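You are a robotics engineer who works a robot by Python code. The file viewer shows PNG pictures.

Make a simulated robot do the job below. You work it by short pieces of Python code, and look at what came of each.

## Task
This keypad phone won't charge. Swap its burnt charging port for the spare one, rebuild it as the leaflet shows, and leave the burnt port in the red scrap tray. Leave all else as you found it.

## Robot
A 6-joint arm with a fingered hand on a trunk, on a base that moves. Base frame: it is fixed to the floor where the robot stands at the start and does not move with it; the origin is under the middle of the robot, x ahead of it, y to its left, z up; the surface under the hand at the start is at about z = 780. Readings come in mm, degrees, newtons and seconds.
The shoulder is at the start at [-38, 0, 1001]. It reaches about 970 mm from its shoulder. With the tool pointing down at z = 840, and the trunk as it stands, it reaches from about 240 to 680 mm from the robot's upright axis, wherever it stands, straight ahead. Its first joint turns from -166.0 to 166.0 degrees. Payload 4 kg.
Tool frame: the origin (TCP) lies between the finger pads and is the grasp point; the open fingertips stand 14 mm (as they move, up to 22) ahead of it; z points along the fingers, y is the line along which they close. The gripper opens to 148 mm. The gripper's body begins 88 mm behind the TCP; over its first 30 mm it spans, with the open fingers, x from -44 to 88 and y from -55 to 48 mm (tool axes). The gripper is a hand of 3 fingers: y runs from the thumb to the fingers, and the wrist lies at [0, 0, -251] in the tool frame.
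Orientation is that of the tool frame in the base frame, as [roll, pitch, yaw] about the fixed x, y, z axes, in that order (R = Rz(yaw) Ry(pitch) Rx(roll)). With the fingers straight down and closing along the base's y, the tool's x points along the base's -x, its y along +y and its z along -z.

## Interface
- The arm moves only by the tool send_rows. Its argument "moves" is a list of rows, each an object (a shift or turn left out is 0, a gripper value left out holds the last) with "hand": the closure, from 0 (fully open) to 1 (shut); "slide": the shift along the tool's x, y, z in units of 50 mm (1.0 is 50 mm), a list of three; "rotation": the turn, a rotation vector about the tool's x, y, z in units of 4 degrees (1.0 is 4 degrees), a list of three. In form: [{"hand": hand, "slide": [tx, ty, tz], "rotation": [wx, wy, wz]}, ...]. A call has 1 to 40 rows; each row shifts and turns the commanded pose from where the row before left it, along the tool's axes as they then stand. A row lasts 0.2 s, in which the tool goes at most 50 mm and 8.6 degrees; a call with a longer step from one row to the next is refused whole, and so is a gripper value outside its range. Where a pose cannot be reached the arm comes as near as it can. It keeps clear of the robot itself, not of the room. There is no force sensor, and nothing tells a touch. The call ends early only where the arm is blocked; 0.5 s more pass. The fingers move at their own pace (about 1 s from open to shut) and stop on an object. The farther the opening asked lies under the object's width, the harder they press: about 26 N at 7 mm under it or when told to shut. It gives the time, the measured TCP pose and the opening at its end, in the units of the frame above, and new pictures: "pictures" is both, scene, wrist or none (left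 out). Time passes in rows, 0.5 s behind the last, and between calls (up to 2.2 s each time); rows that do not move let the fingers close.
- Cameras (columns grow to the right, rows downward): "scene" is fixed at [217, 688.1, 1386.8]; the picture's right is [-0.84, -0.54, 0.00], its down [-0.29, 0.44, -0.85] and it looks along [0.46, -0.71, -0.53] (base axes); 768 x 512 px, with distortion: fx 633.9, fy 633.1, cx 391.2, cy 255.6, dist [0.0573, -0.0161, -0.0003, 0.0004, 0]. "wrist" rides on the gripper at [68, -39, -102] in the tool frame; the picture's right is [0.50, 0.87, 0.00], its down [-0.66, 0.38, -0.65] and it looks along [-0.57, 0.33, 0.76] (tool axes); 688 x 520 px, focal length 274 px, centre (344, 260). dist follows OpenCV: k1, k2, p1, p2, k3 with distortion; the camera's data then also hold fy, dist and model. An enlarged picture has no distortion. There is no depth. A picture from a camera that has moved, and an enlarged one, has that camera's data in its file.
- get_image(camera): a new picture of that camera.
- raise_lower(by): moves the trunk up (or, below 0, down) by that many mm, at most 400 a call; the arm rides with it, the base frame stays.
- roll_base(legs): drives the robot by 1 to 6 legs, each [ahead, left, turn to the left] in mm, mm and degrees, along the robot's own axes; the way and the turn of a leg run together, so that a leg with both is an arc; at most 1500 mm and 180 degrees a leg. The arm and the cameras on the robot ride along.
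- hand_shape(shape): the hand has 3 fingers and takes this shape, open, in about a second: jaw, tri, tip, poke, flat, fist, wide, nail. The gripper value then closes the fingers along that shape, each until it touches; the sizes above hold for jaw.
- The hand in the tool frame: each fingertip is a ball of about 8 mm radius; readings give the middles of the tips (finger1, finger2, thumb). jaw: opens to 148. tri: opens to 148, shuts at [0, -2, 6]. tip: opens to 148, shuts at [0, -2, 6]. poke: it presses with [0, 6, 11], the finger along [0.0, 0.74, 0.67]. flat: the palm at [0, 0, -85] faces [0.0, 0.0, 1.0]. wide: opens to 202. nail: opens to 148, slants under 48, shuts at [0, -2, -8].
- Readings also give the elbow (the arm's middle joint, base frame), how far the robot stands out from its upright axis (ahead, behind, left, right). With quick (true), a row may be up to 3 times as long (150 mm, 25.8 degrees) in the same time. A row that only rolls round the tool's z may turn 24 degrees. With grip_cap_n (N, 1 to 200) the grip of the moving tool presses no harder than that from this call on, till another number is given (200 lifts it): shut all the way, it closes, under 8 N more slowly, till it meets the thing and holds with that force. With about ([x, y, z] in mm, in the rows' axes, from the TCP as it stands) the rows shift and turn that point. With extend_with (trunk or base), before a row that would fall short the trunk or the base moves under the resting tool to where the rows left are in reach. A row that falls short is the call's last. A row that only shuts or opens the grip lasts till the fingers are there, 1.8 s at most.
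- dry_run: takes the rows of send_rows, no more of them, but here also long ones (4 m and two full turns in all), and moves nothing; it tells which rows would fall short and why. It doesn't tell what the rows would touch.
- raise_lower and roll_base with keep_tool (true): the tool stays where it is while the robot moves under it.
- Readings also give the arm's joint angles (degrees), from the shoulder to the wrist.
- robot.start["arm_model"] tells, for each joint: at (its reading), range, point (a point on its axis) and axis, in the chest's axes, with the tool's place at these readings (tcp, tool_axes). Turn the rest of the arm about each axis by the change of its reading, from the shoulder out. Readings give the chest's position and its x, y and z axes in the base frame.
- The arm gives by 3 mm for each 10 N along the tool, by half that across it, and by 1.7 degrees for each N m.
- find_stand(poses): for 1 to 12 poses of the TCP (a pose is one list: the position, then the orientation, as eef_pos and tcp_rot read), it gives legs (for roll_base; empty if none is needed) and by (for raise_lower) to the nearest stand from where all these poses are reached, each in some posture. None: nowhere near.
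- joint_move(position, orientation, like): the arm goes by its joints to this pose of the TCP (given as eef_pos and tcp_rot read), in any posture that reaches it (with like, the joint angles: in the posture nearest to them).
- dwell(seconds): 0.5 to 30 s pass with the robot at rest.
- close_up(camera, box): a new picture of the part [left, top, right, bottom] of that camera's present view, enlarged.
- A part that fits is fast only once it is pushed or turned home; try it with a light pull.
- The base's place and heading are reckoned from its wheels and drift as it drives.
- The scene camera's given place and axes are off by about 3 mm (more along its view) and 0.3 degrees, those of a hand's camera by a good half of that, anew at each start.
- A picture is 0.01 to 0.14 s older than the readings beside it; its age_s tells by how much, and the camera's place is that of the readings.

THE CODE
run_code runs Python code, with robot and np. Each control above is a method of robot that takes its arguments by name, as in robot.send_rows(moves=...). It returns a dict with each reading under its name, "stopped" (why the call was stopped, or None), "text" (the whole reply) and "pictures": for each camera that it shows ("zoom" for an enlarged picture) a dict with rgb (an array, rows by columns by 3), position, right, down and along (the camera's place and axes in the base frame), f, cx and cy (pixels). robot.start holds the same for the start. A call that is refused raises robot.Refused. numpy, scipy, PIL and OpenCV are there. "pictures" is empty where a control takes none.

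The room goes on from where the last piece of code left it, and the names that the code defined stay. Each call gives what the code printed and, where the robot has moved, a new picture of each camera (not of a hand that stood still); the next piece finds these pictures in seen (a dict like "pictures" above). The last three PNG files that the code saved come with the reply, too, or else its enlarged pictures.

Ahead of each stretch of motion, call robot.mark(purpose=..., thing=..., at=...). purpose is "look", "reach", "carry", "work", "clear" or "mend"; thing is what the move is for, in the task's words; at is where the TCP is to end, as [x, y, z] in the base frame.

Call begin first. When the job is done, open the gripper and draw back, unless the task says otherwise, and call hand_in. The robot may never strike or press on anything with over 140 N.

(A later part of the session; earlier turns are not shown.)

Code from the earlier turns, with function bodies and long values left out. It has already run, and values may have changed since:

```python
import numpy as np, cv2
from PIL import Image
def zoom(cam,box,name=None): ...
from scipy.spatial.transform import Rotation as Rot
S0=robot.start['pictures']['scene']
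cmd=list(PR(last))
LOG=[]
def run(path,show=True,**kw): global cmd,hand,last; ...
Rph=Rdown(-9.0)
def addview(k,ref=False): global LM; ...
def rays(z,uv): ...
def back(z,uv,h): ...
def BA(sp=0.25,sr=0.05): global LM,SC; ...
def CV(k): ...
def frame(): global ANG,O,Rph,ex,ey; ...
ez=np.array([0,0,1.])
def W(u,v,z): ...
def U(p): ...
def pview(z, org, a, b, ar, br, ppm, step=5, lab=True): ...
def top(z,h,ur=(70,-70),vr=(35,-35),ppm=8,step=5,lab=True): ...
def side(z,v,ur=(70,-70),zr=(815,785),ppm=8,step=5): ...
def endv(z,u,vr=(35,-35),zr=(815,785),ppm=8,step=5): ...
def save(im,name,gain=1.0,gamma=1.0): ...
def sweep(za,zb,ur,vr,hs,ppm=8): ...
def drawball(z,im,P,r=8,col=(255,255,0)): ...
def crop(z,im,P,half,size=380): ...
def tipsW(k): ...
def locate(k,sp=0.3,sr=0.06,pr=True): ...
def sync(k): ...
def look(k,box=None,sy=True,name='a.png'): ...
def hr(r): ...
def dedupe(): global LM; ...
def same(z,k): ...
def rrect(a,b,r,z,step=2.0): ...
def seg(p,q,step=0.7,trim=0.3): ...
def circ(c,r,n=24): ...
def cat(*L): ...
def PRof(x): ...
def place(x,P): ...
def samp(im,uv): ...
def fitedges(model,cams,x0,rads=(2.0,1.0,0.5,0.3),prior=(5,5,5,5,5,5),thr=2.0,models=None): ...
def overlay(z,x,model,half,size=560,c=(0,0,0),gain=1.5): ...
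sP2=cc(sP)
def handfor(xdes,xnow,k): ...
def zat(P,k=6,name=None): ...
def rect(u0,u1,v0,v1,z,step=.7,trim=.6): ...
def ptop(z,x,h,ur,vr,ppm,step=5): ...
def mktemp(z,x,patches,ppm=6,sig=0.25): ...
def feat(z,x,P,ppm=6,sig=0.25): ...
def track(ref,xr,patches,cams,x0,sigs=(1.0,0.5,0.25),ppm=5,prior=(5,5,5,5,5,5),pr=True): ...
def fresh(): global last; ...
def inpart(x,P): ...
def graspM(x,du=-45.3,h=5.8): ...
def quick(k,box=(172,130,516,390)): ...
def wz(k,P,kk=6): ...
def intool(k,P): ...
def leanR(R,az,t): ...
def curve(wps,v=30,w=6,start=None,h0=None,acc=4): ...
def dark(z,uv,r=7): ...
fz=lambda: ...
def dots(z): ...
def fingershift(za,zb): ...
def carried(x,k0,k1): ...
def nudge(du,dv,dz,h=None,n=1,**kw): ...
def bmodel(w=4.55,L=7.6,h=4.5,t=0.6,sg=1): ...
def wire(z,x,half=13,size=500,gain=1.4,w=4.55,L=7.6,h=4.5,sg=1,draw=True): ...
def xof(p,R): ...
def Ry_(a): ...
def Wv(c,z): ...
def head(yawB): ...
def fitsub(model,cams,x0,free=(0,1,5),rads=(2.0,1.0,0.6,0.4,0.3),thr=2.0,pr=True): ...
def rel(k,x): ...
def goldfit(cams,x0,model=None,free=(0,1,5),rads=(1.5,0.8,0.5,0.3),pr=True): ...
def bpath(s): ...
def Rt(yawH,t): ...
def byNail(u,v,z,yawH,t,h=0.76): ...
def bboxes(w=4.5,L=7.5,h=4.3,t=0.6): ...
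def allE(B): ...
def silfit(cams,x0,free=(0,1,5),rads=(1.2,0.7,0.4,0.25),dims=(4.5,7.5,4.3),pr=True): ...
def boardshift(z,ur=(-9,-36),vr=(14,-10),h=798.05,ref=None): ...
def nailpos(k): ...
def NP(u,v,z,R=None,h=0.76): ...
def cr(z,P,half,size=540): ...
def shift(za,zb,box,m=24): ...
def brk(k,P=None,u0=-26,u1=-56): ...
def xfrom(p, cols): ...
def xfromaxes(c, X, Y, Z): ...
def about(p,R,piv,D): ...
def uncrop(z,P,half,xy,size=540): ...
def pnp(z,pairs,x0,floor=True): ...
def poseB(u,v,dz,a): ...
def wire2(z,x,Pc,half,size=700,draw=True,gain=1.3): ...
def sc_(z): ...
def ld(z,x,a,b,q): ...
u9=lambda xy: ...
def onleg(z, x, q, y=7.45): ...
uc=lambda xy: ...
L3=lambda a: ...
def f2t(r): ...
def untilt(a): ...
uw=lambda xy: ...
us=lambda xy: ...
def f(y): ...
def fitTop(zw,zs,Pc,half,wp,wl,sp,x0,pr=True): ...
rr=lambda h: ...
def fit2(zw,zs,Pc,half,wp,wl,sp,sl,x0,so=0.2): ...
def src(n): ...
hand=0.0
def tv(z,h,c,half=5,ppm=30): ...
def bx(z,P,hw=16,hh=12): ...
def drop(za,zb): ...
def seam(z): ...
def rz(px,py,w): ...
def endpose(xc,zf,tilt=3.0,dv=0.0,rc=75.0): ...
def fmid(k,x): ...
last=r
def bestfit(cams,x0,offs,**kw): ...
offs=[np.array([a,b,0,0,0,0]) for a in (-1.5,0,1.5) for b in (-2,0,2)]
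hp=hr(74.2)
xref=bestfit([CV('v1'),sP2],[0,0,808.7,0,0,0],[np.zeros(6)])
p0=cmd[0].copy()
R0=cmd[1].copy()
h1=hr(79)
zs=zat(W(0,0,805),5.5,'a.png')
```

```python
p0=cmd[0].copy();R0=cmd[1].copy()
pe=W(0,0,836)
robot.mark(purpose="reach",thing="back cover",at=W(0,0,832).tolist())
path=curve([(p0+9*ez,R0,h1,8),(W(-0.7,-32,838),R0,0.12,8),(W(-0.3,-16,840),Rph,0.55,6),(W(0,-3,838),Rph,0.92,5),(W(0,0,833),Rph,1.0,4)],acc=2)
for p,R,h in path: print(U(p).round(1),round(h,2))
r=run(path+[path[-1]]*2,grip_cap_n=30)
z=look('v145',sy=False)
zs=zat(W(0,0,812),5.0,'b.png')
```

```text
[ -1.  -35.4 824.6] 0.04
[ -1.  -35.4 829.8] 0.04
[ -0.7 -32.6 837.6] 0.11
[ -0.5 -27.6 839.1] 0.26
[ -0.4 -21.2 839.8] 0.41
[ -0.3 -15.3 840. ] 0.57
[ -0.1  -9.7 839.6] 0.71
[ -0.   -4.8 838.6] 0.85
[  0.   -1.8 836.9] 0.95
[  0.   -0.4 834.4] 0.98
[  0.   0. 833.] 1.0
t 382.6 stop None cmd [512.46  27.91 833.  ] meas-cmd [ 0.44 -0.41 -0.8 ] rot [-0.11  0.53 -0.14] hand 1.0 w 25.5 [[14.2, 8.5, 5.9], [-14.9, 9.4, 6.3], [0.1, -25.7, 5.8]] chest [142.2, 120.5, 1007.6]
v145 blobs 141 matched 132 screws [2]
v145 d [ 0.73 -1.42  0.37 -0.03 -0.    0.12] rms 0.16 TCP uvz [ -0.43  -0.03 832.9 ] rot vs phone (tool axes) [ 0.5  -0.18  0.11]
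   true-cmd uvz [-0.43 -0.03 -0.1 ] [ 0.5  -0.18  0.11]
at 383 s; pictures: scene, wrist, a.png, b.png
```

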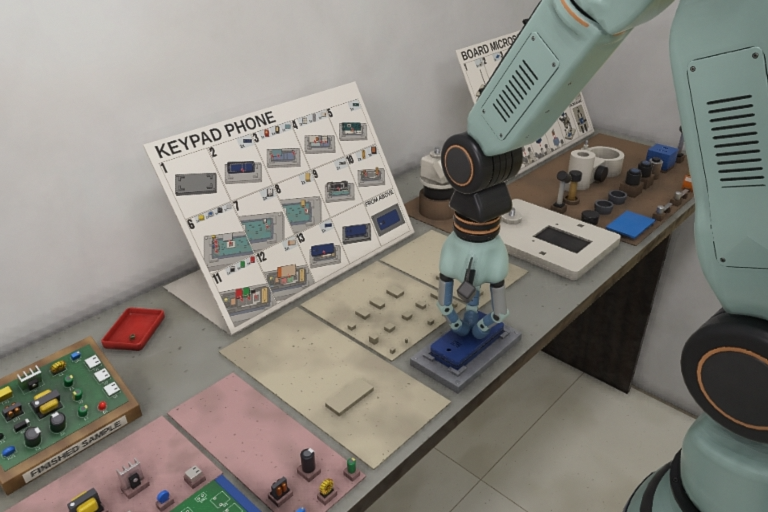

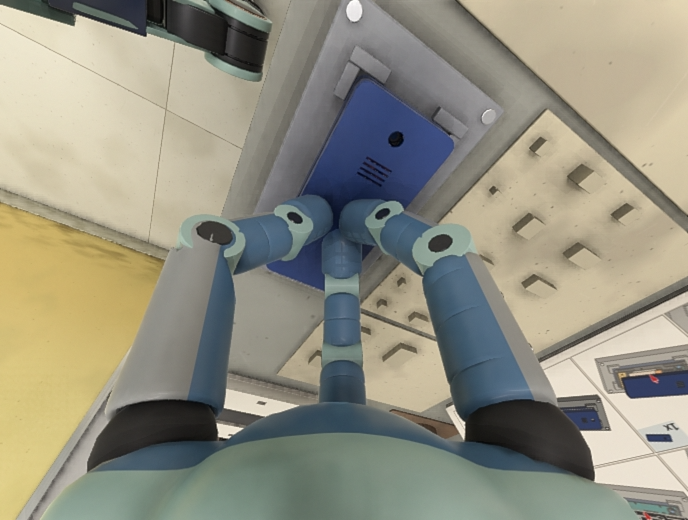

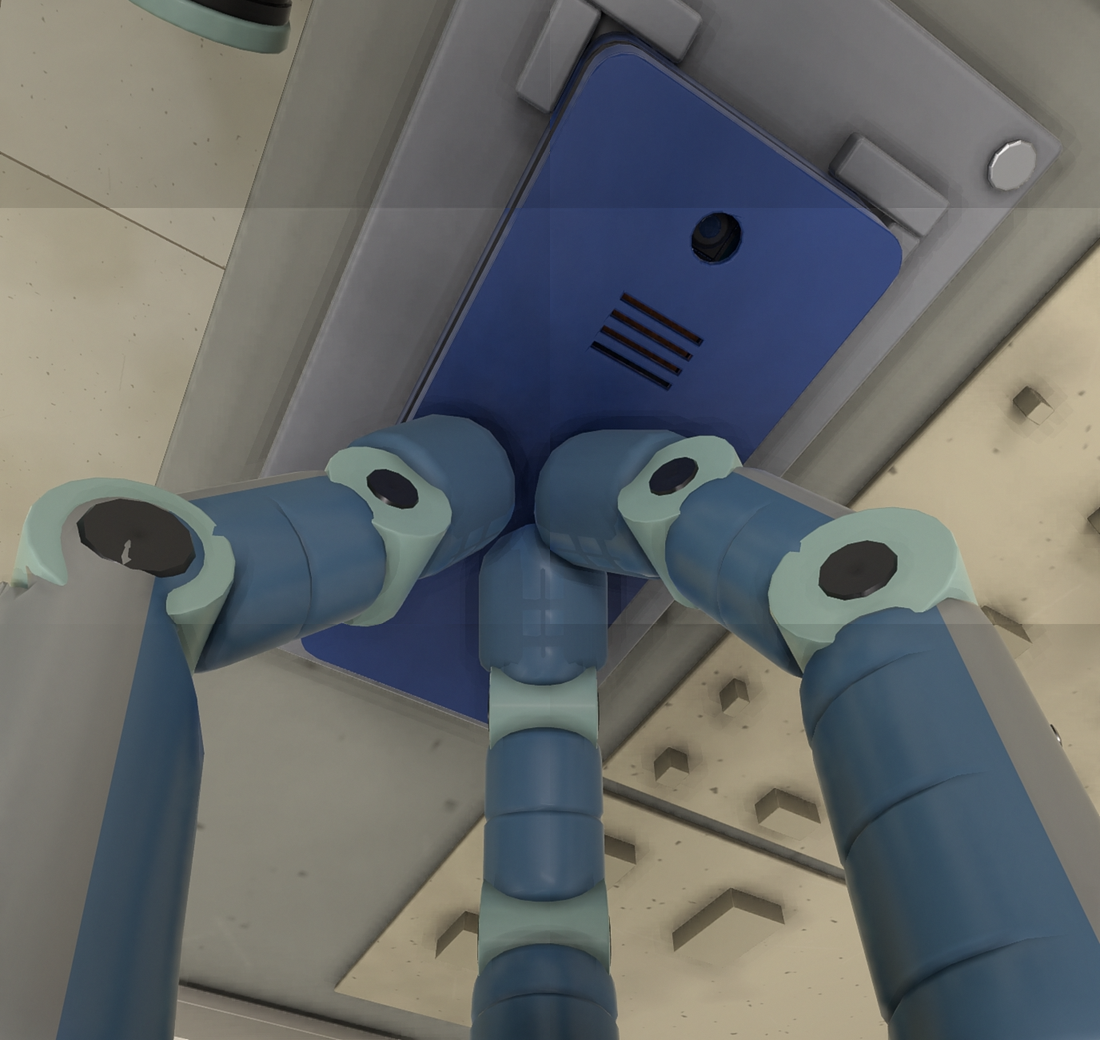

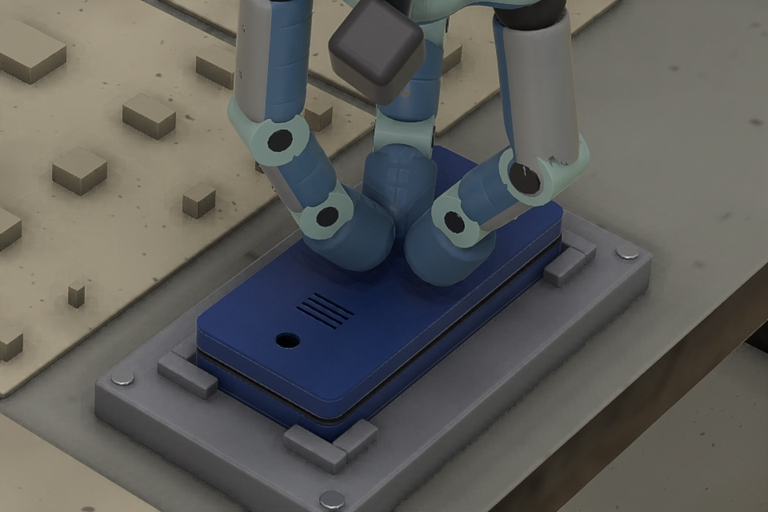

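```python
sync('v145')
p0=cmd[0].copy()
robot.mark(purpose="work",thing="back cover",at=W(0,0,821.7).tolist())
zsq=[831.5,829,826.8,825,823.5,822.4,821.7,821.7]
path=[(W(-0.43*max(0,1-(i+1)/2),0,zz),Rph,1.0) for i,zz in enumerate(zsq)]
r=run(path,grip_cap_n=30)
z=look('v146',sy=False)
zs=zat(W(0,0,805),5.5,'c.png')
save(np.vstack([seam(zs),seam(sP2)]),'b.png',1.8,.7)
```

```text
t 385.1 stop None cmd [512.46  27.91 821.7 ] meas-cmd [1.34 0.59 4.6 ] rot [-0.1  -0.59  0.47] hand 1.0 w 0.0 [[5.5, 1.2, 5.7], [-5.0, 2.7, 5.8], [-0.3, -5.9, 5.0]] chest [141.8, 120.6, 1007.7]
v146 blobs 140 matched 134 screws [2]
v146 d [-0.01 -0.55  0.1   0.04  0.09 -0.06] rms 0.18 TCP uvz [  0.39   0.49 825.66] rot vs phone (tool axes) [-0.56  0.02 -0.39]
   true-cmd uvz [0.39 0.49 3.96] [-0.56  0.02 -0.39]
at 385 s; pictures: scene, wrist, a.png, c.png, b.png
```

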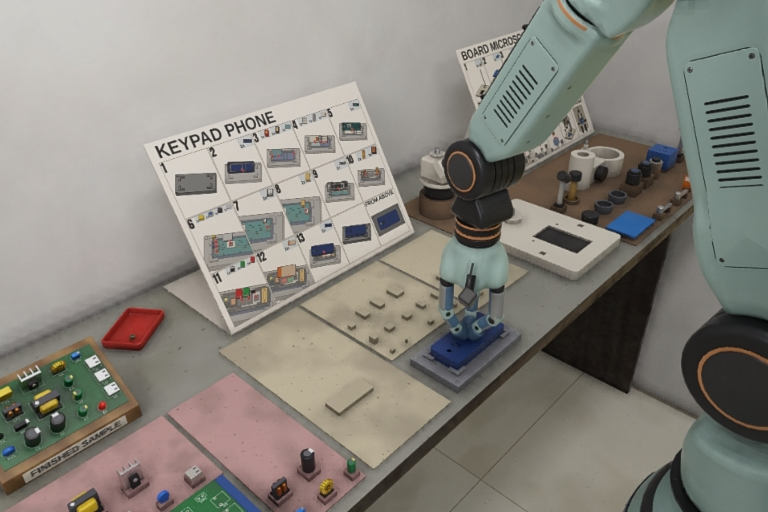

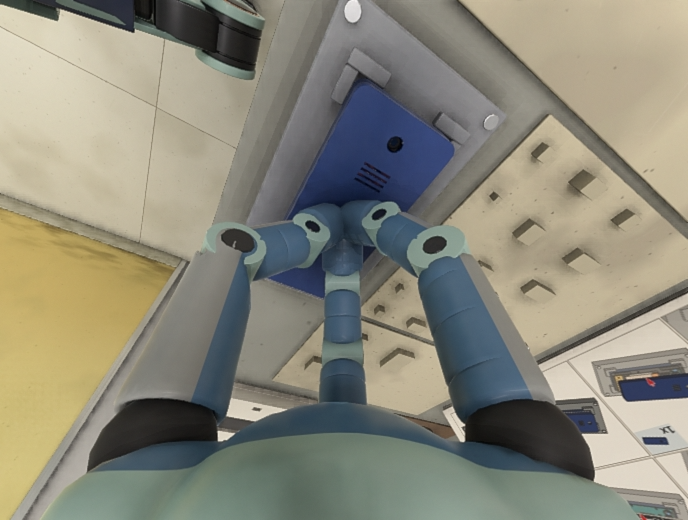

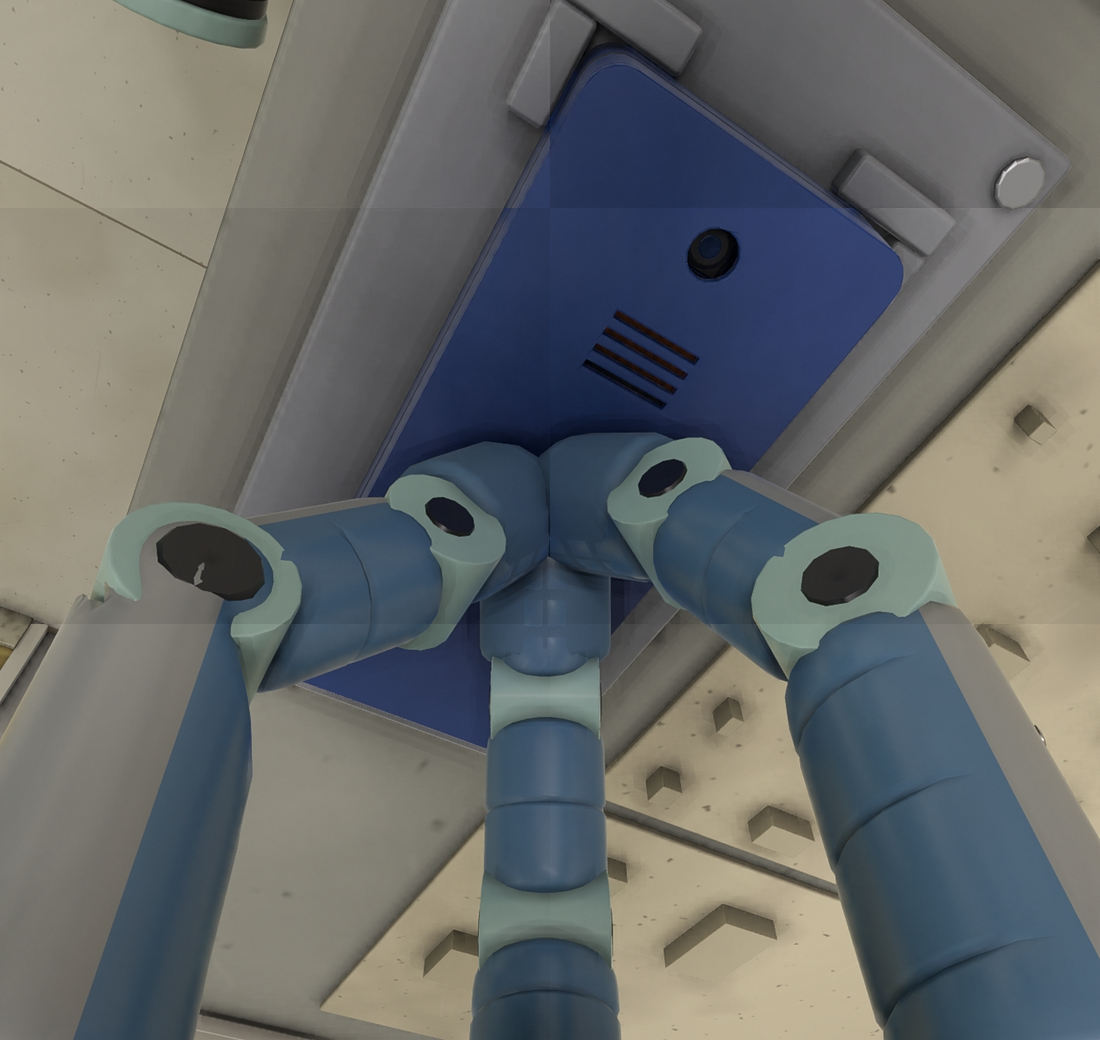

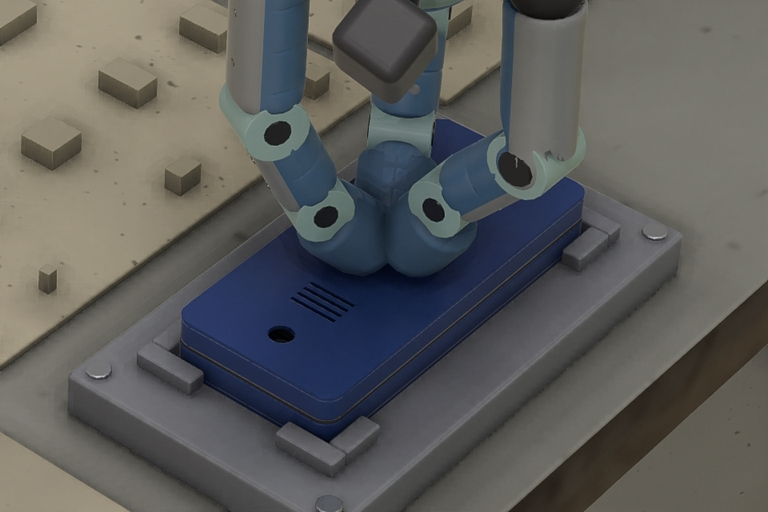

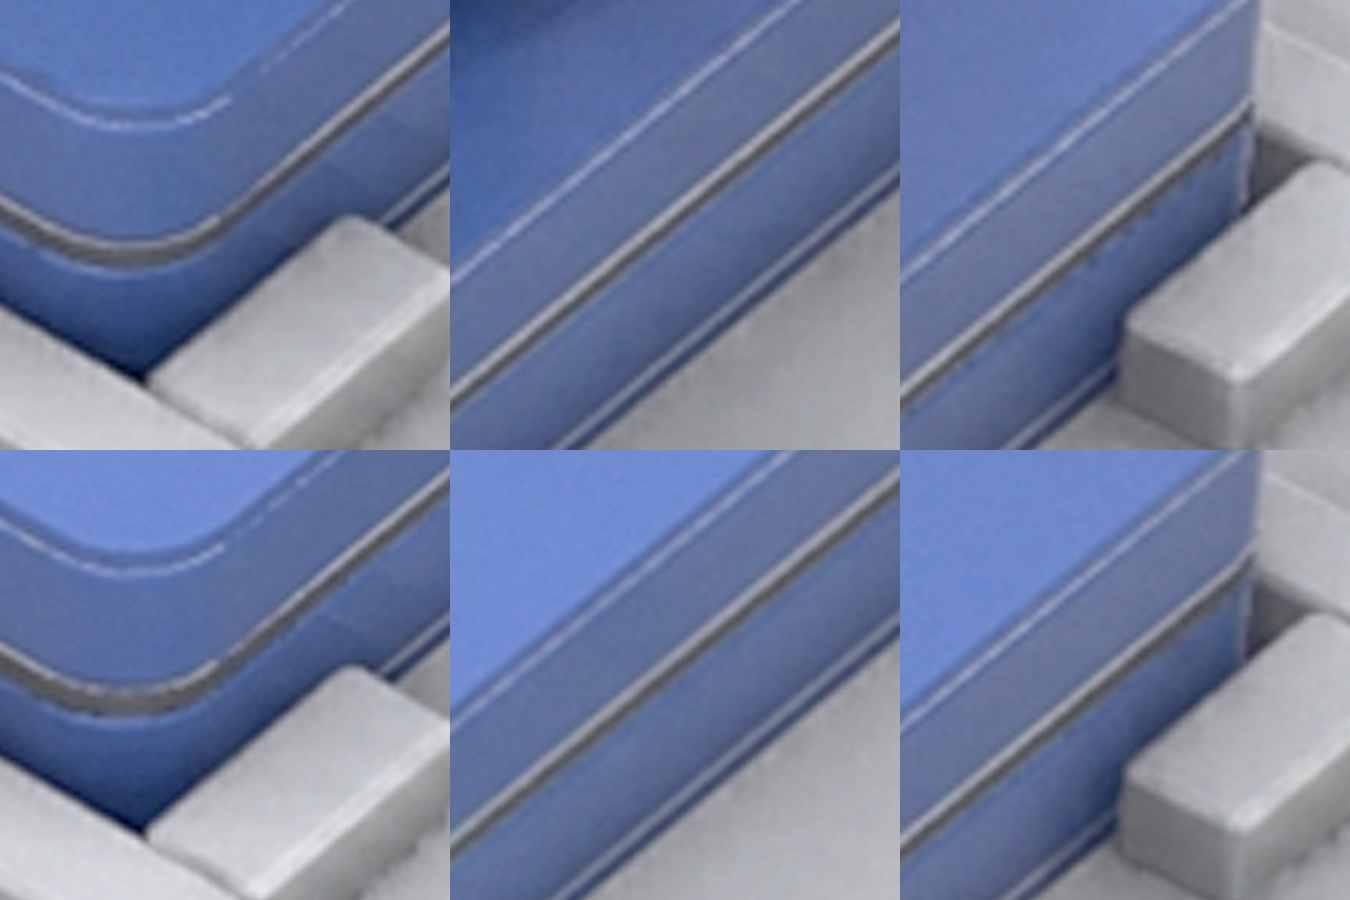

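```python
print(xref)
try: print(offs)
except Exception as e: print(e)
x=bestfit([CV('v146'),zs],xref,offs)
print(x-np.array(xref))
# corner by corner against the closed phone
def cmp4(za,zb):
    return np.vstack([np.hstack([cv2.resize(cr(z,P,9,400),(400,400)) for P in (W(54,22,803),W(54,-22,803),W(-52,-23,803))]) for z in (za,zb)])
save(cmp4(zs,sP2),'a.png',1.8,.7)
```

```text
[  0.15   0.07 808.54  -0.16  -0.12  -0.05]
[array([-1.5, -2. ,  0. ,  0. ,  0. ,  0. ]), array([-1.5,  0. ,  0. ,  0. ,  0. ,  0. ]), array([-1.5,  2. ,  0. ,  0. ,  0. ,  0. ]), array([ 0, -2,  0,  0,  0,  0]), array([0, 0, 0, 0, 0, 0]), array([0, 2, 0, 0, 0, 0]), array([ 1.5, -2. ,  0. ,  0. ,  0. ,  0. ]), array([1.5, 0. , 0. , 0. , 0. , 0. ]), array([1.5, 2. , 0. , 0. , 0. , 0. ])]
[(296, 357, [0.11, -0.03, 808.22, -0.55, -0.16, -0.13]), (295, 358, [0.11, -0.04, 808.22, -0.57, -0.16, -0.13]), (269, 344, [0.64, 0.02, 808.1, -0.82, -0.68, -0.3])]
[-0.04 -0.1  -0.32 -0.39 -0.04 -0.08]
at 385 s; pictures: a.png
```

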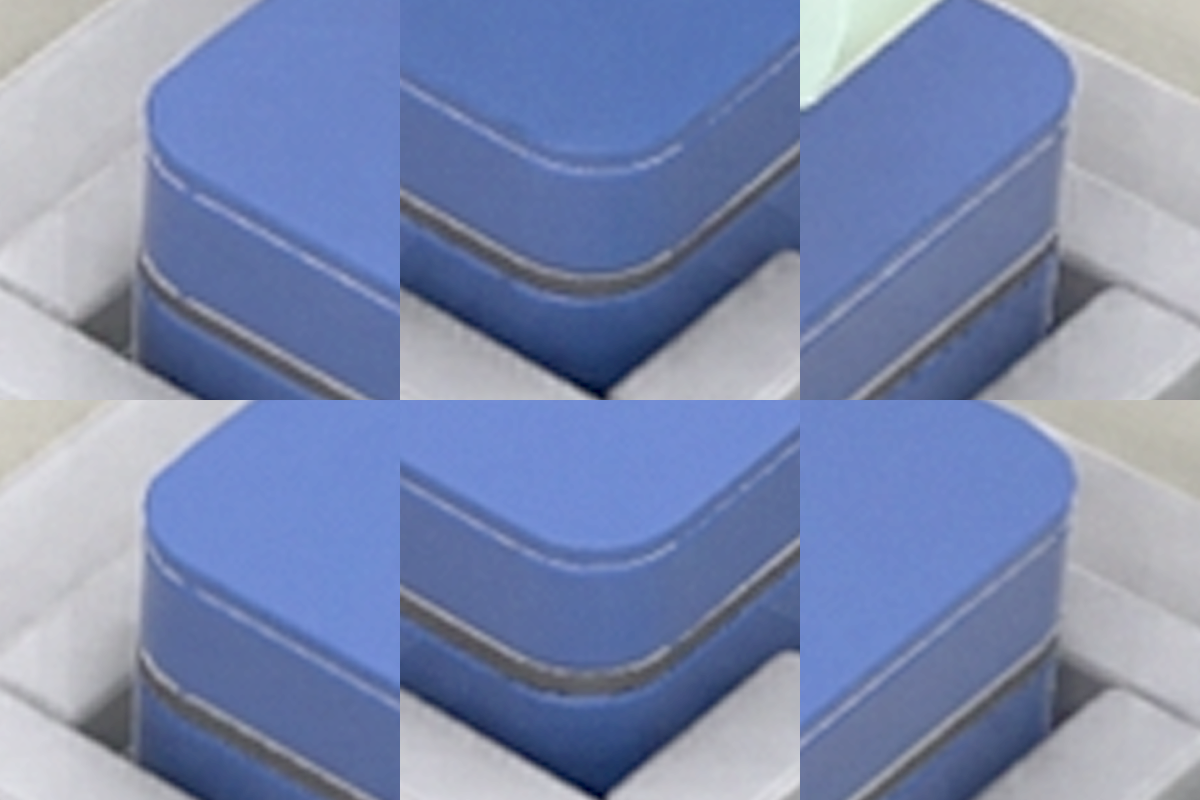

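```python
pe=W(0,-45,925)
robot.mark(purpose="clear",thing="back cover",at=pe.tolist())
path=curve([(W(0,0,829),Rph,1.0,6),(W(0,-1,845),Rph,1.0,14),(W(0,-18,885),Rph,0.4,18),(pe,Rph,0.0,18)],acc=3)
for p,R,h in path: print(U(p).round(1),round(h,2))
r=run(path+[path[-1]],grip_cap_n=30)
zs=zat(W(0,0,805),5.5,'c.png')
save(np.vstack([seam(zs),seam(sP2)]),'b.png',1.8,.7)
save(cmp4(zs,sP2),'a.png',1.8,.7)
```

```text
[  0.    0.  822.4] 1.0
[  0.   0. 825.] 1.0
[ -0.   -0.  830.8] 1.0
[ -0.   -1.  844.5] 1.0
[  0.   -5.1 859.6] 0.78
[ -0.  -12.9 875.5] 0.54
[  0.  -21.  890.5] 0.35
[  0.  -29.8 904.7] 0.21
[  0.  -37.1 915. ] 0.1
[ -0.  -42.3 921.7] 0.03
[  0. -45. 925.] 0.0
t 387.9 stop None cmd [468.09  35.39 925.  ] meas-cmd [-0.29  0.11  0.9 ] rot [-0.18 -0.48  0.47] hand 0.0 w 139.9 [[71.0, 41.1, 5.5], [-70.3, 40.8, 5.8], [0.0, -80.1, 7.0]] chest [142.1, 120.5, 1007.6]
at 388 s; pictures: scene, wrist, c.png, b.png, a.png
```

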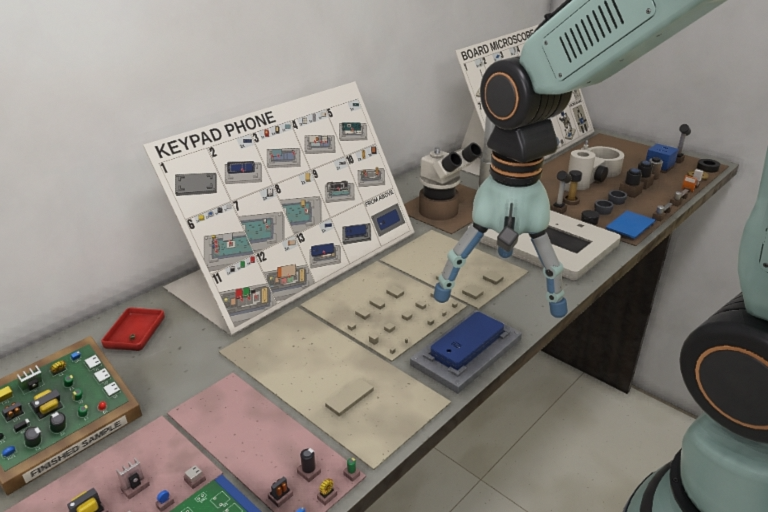

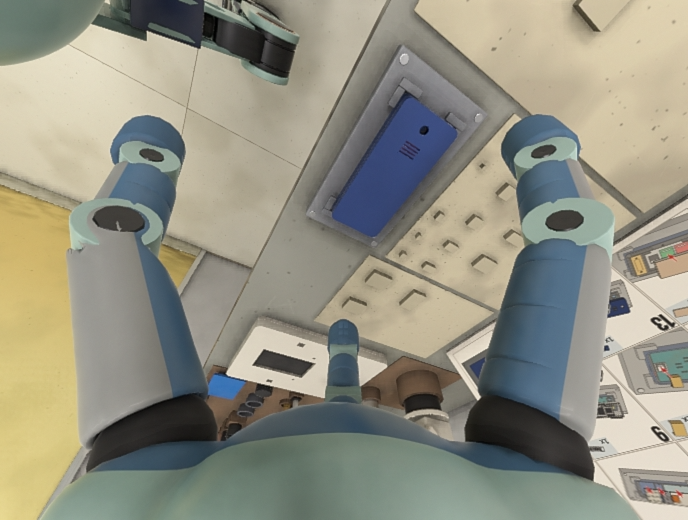

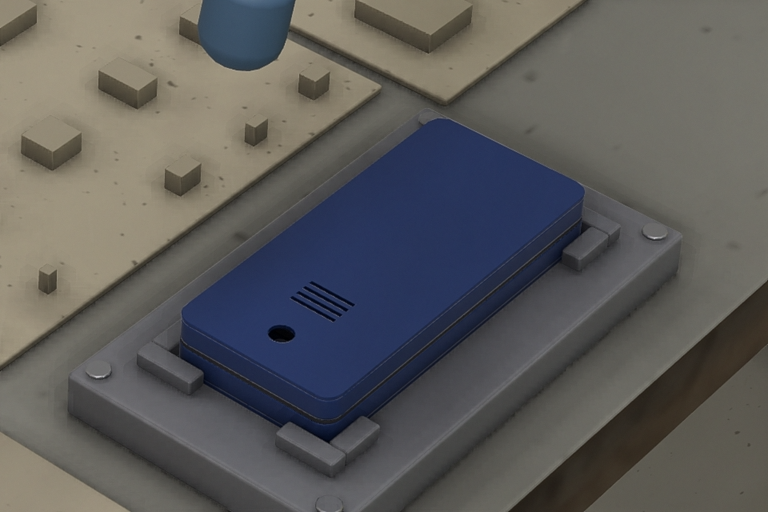

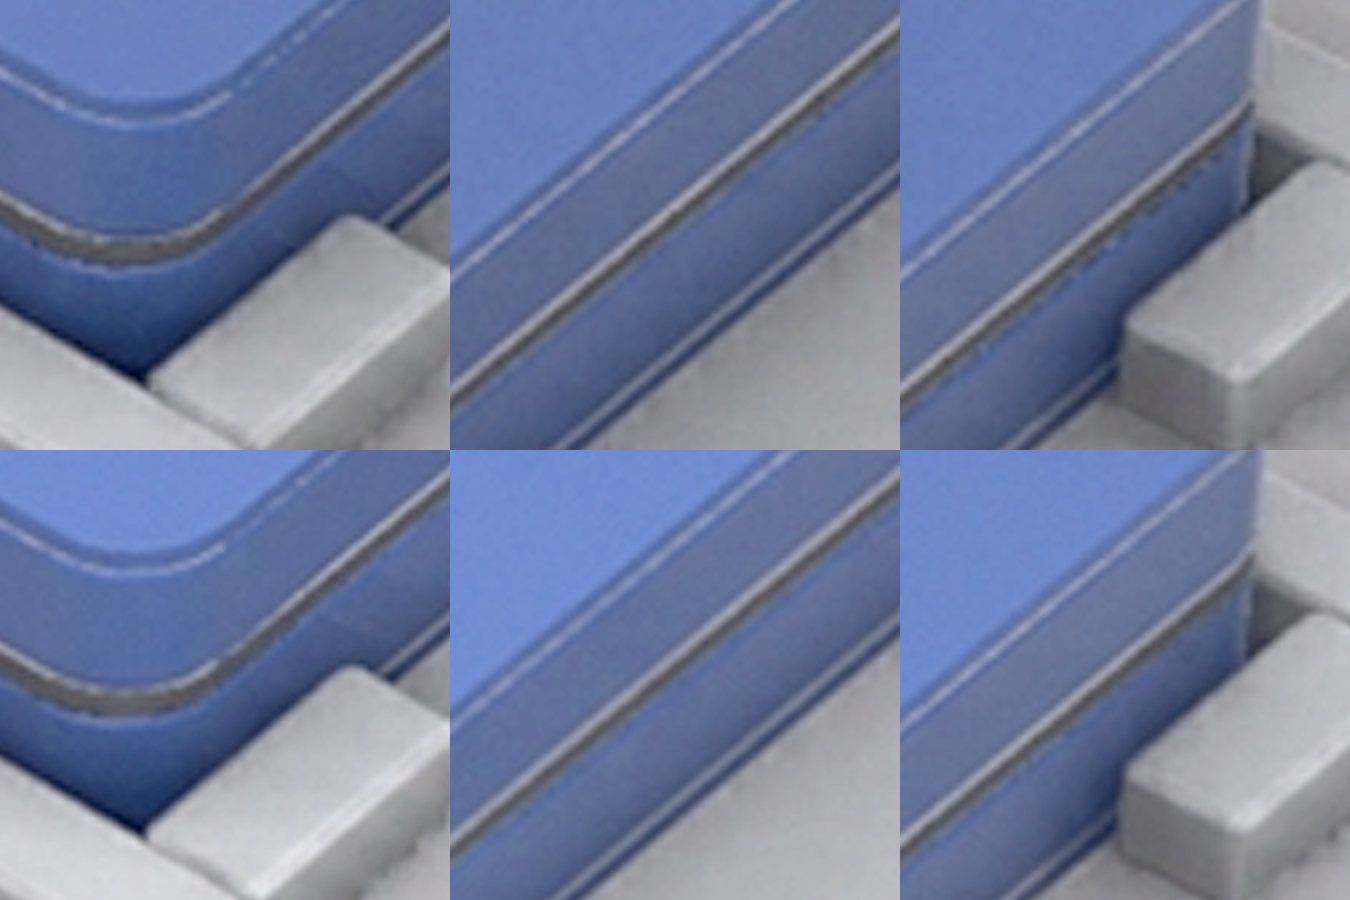

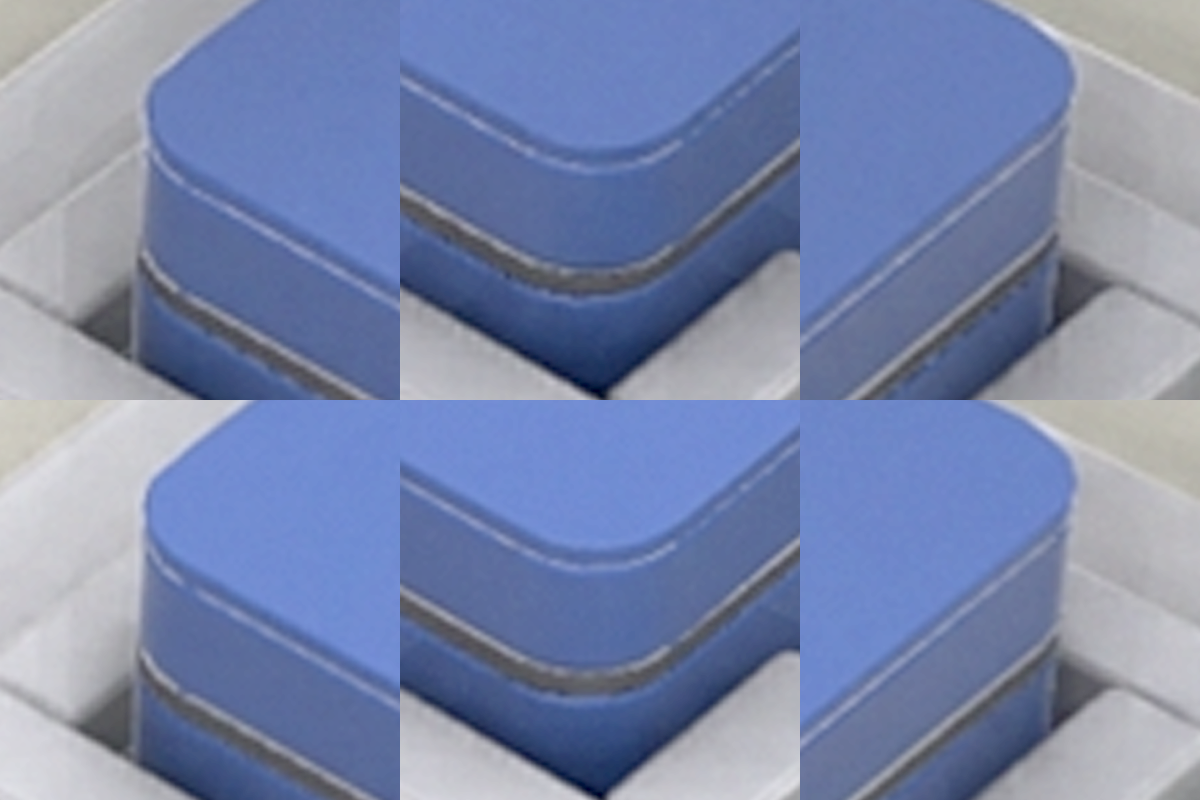

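```python
now=robot.get_image(camera='scene')['pictures']['scene']
a=S0['rgb'].astype(float);b=now['rgb'].astype(float)
g=a.mean()/b.mean()
d=np.abs(cv2.GaussianBlur(a,(3,3),0)-cv2.GaussianBlur(b,(3,3),0)).max(2)
dd=np.clip(d*5,0,255).astype(np.uint8)
Image.fromarray(np.vstack([np.hstack([S0['rgb'],now['rgb']]),np.hstack([np.dstack([dd]*3),np.zeros_like(now['rgb'])])])).save('a.png')
zt=zoom('scene',[70,285,198,370])
save(zt['rgb'],'b.png',1.4,.8)
zm=zoom('scene',[215,220,545,470])
save(zm['rgb'],'c.png',1.2,.9)
```

```text
at 388 s; pictures: a.png, b.png, c.png
```

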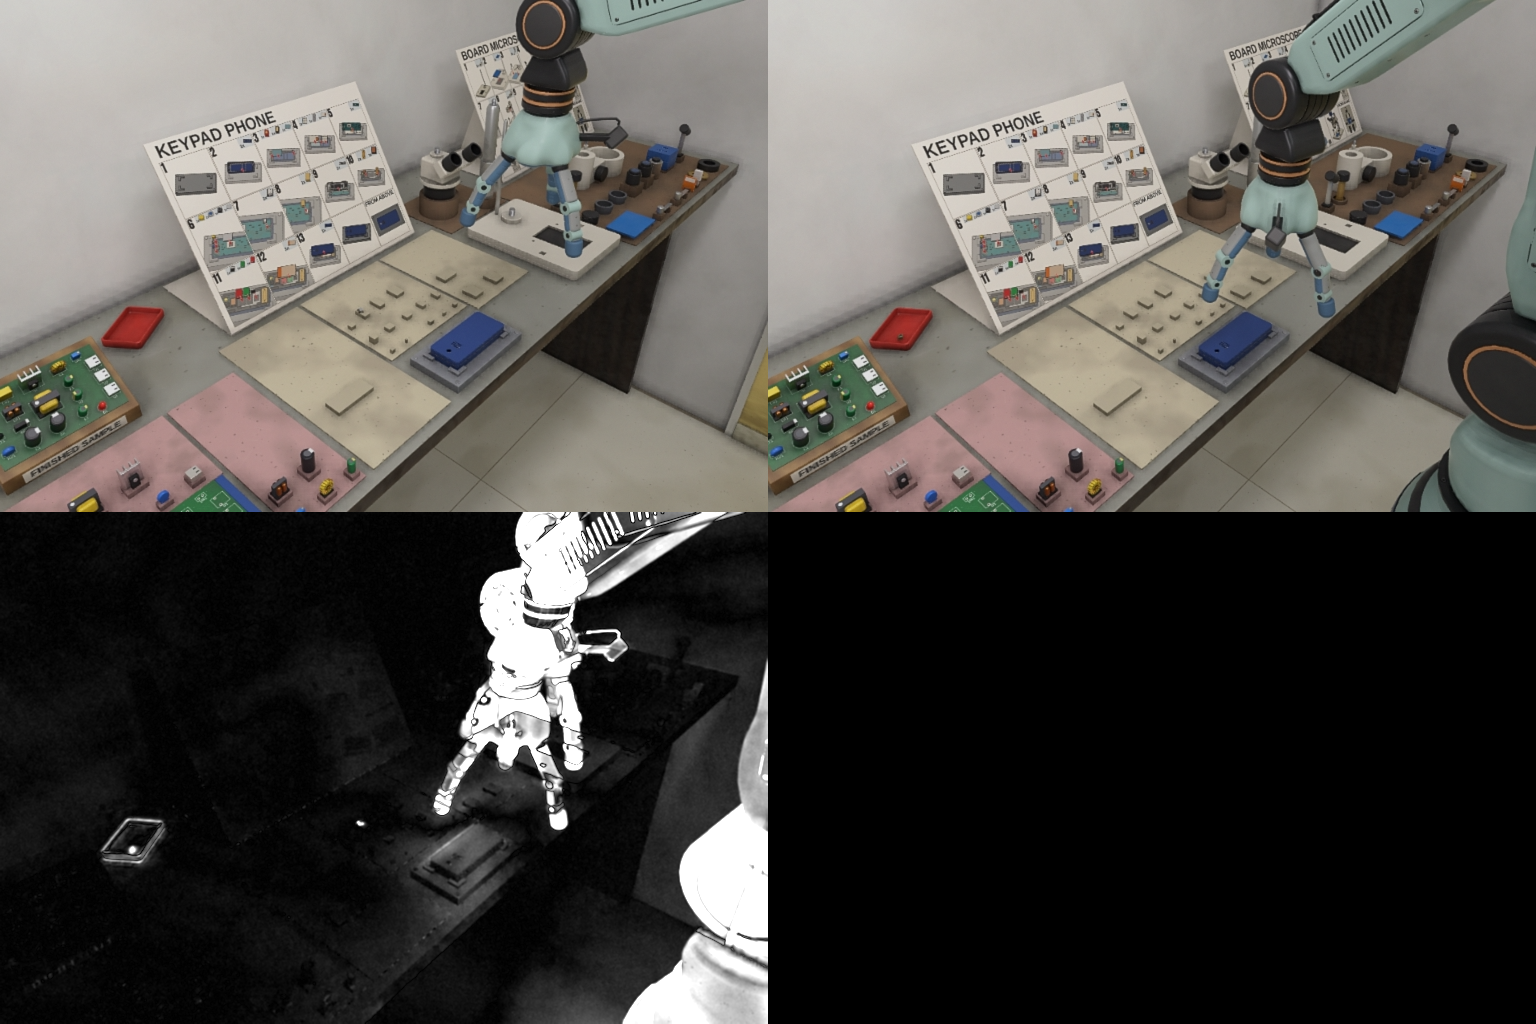

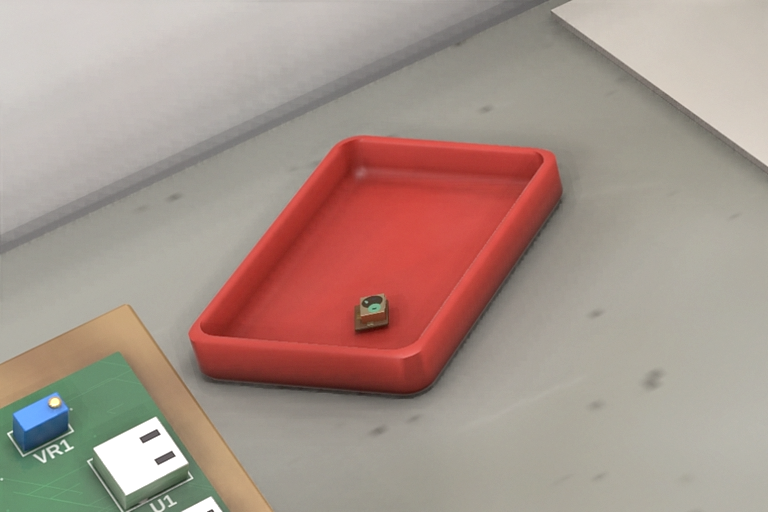

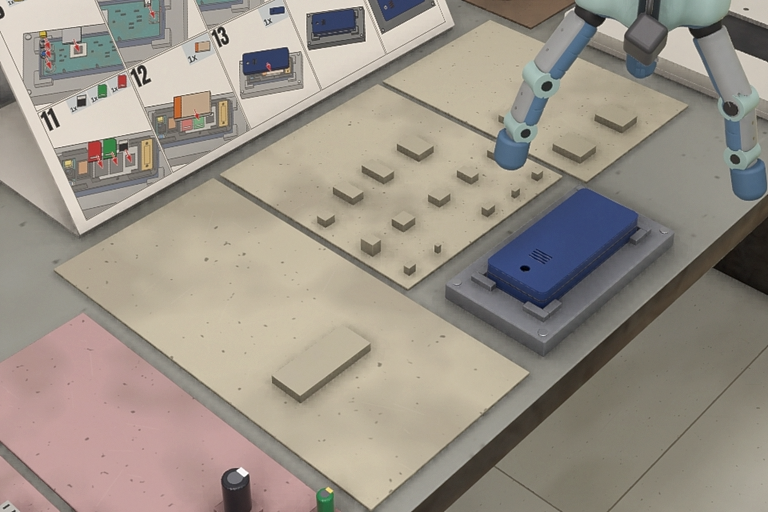

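Request:
hand_in()

```text
Handed in.
```

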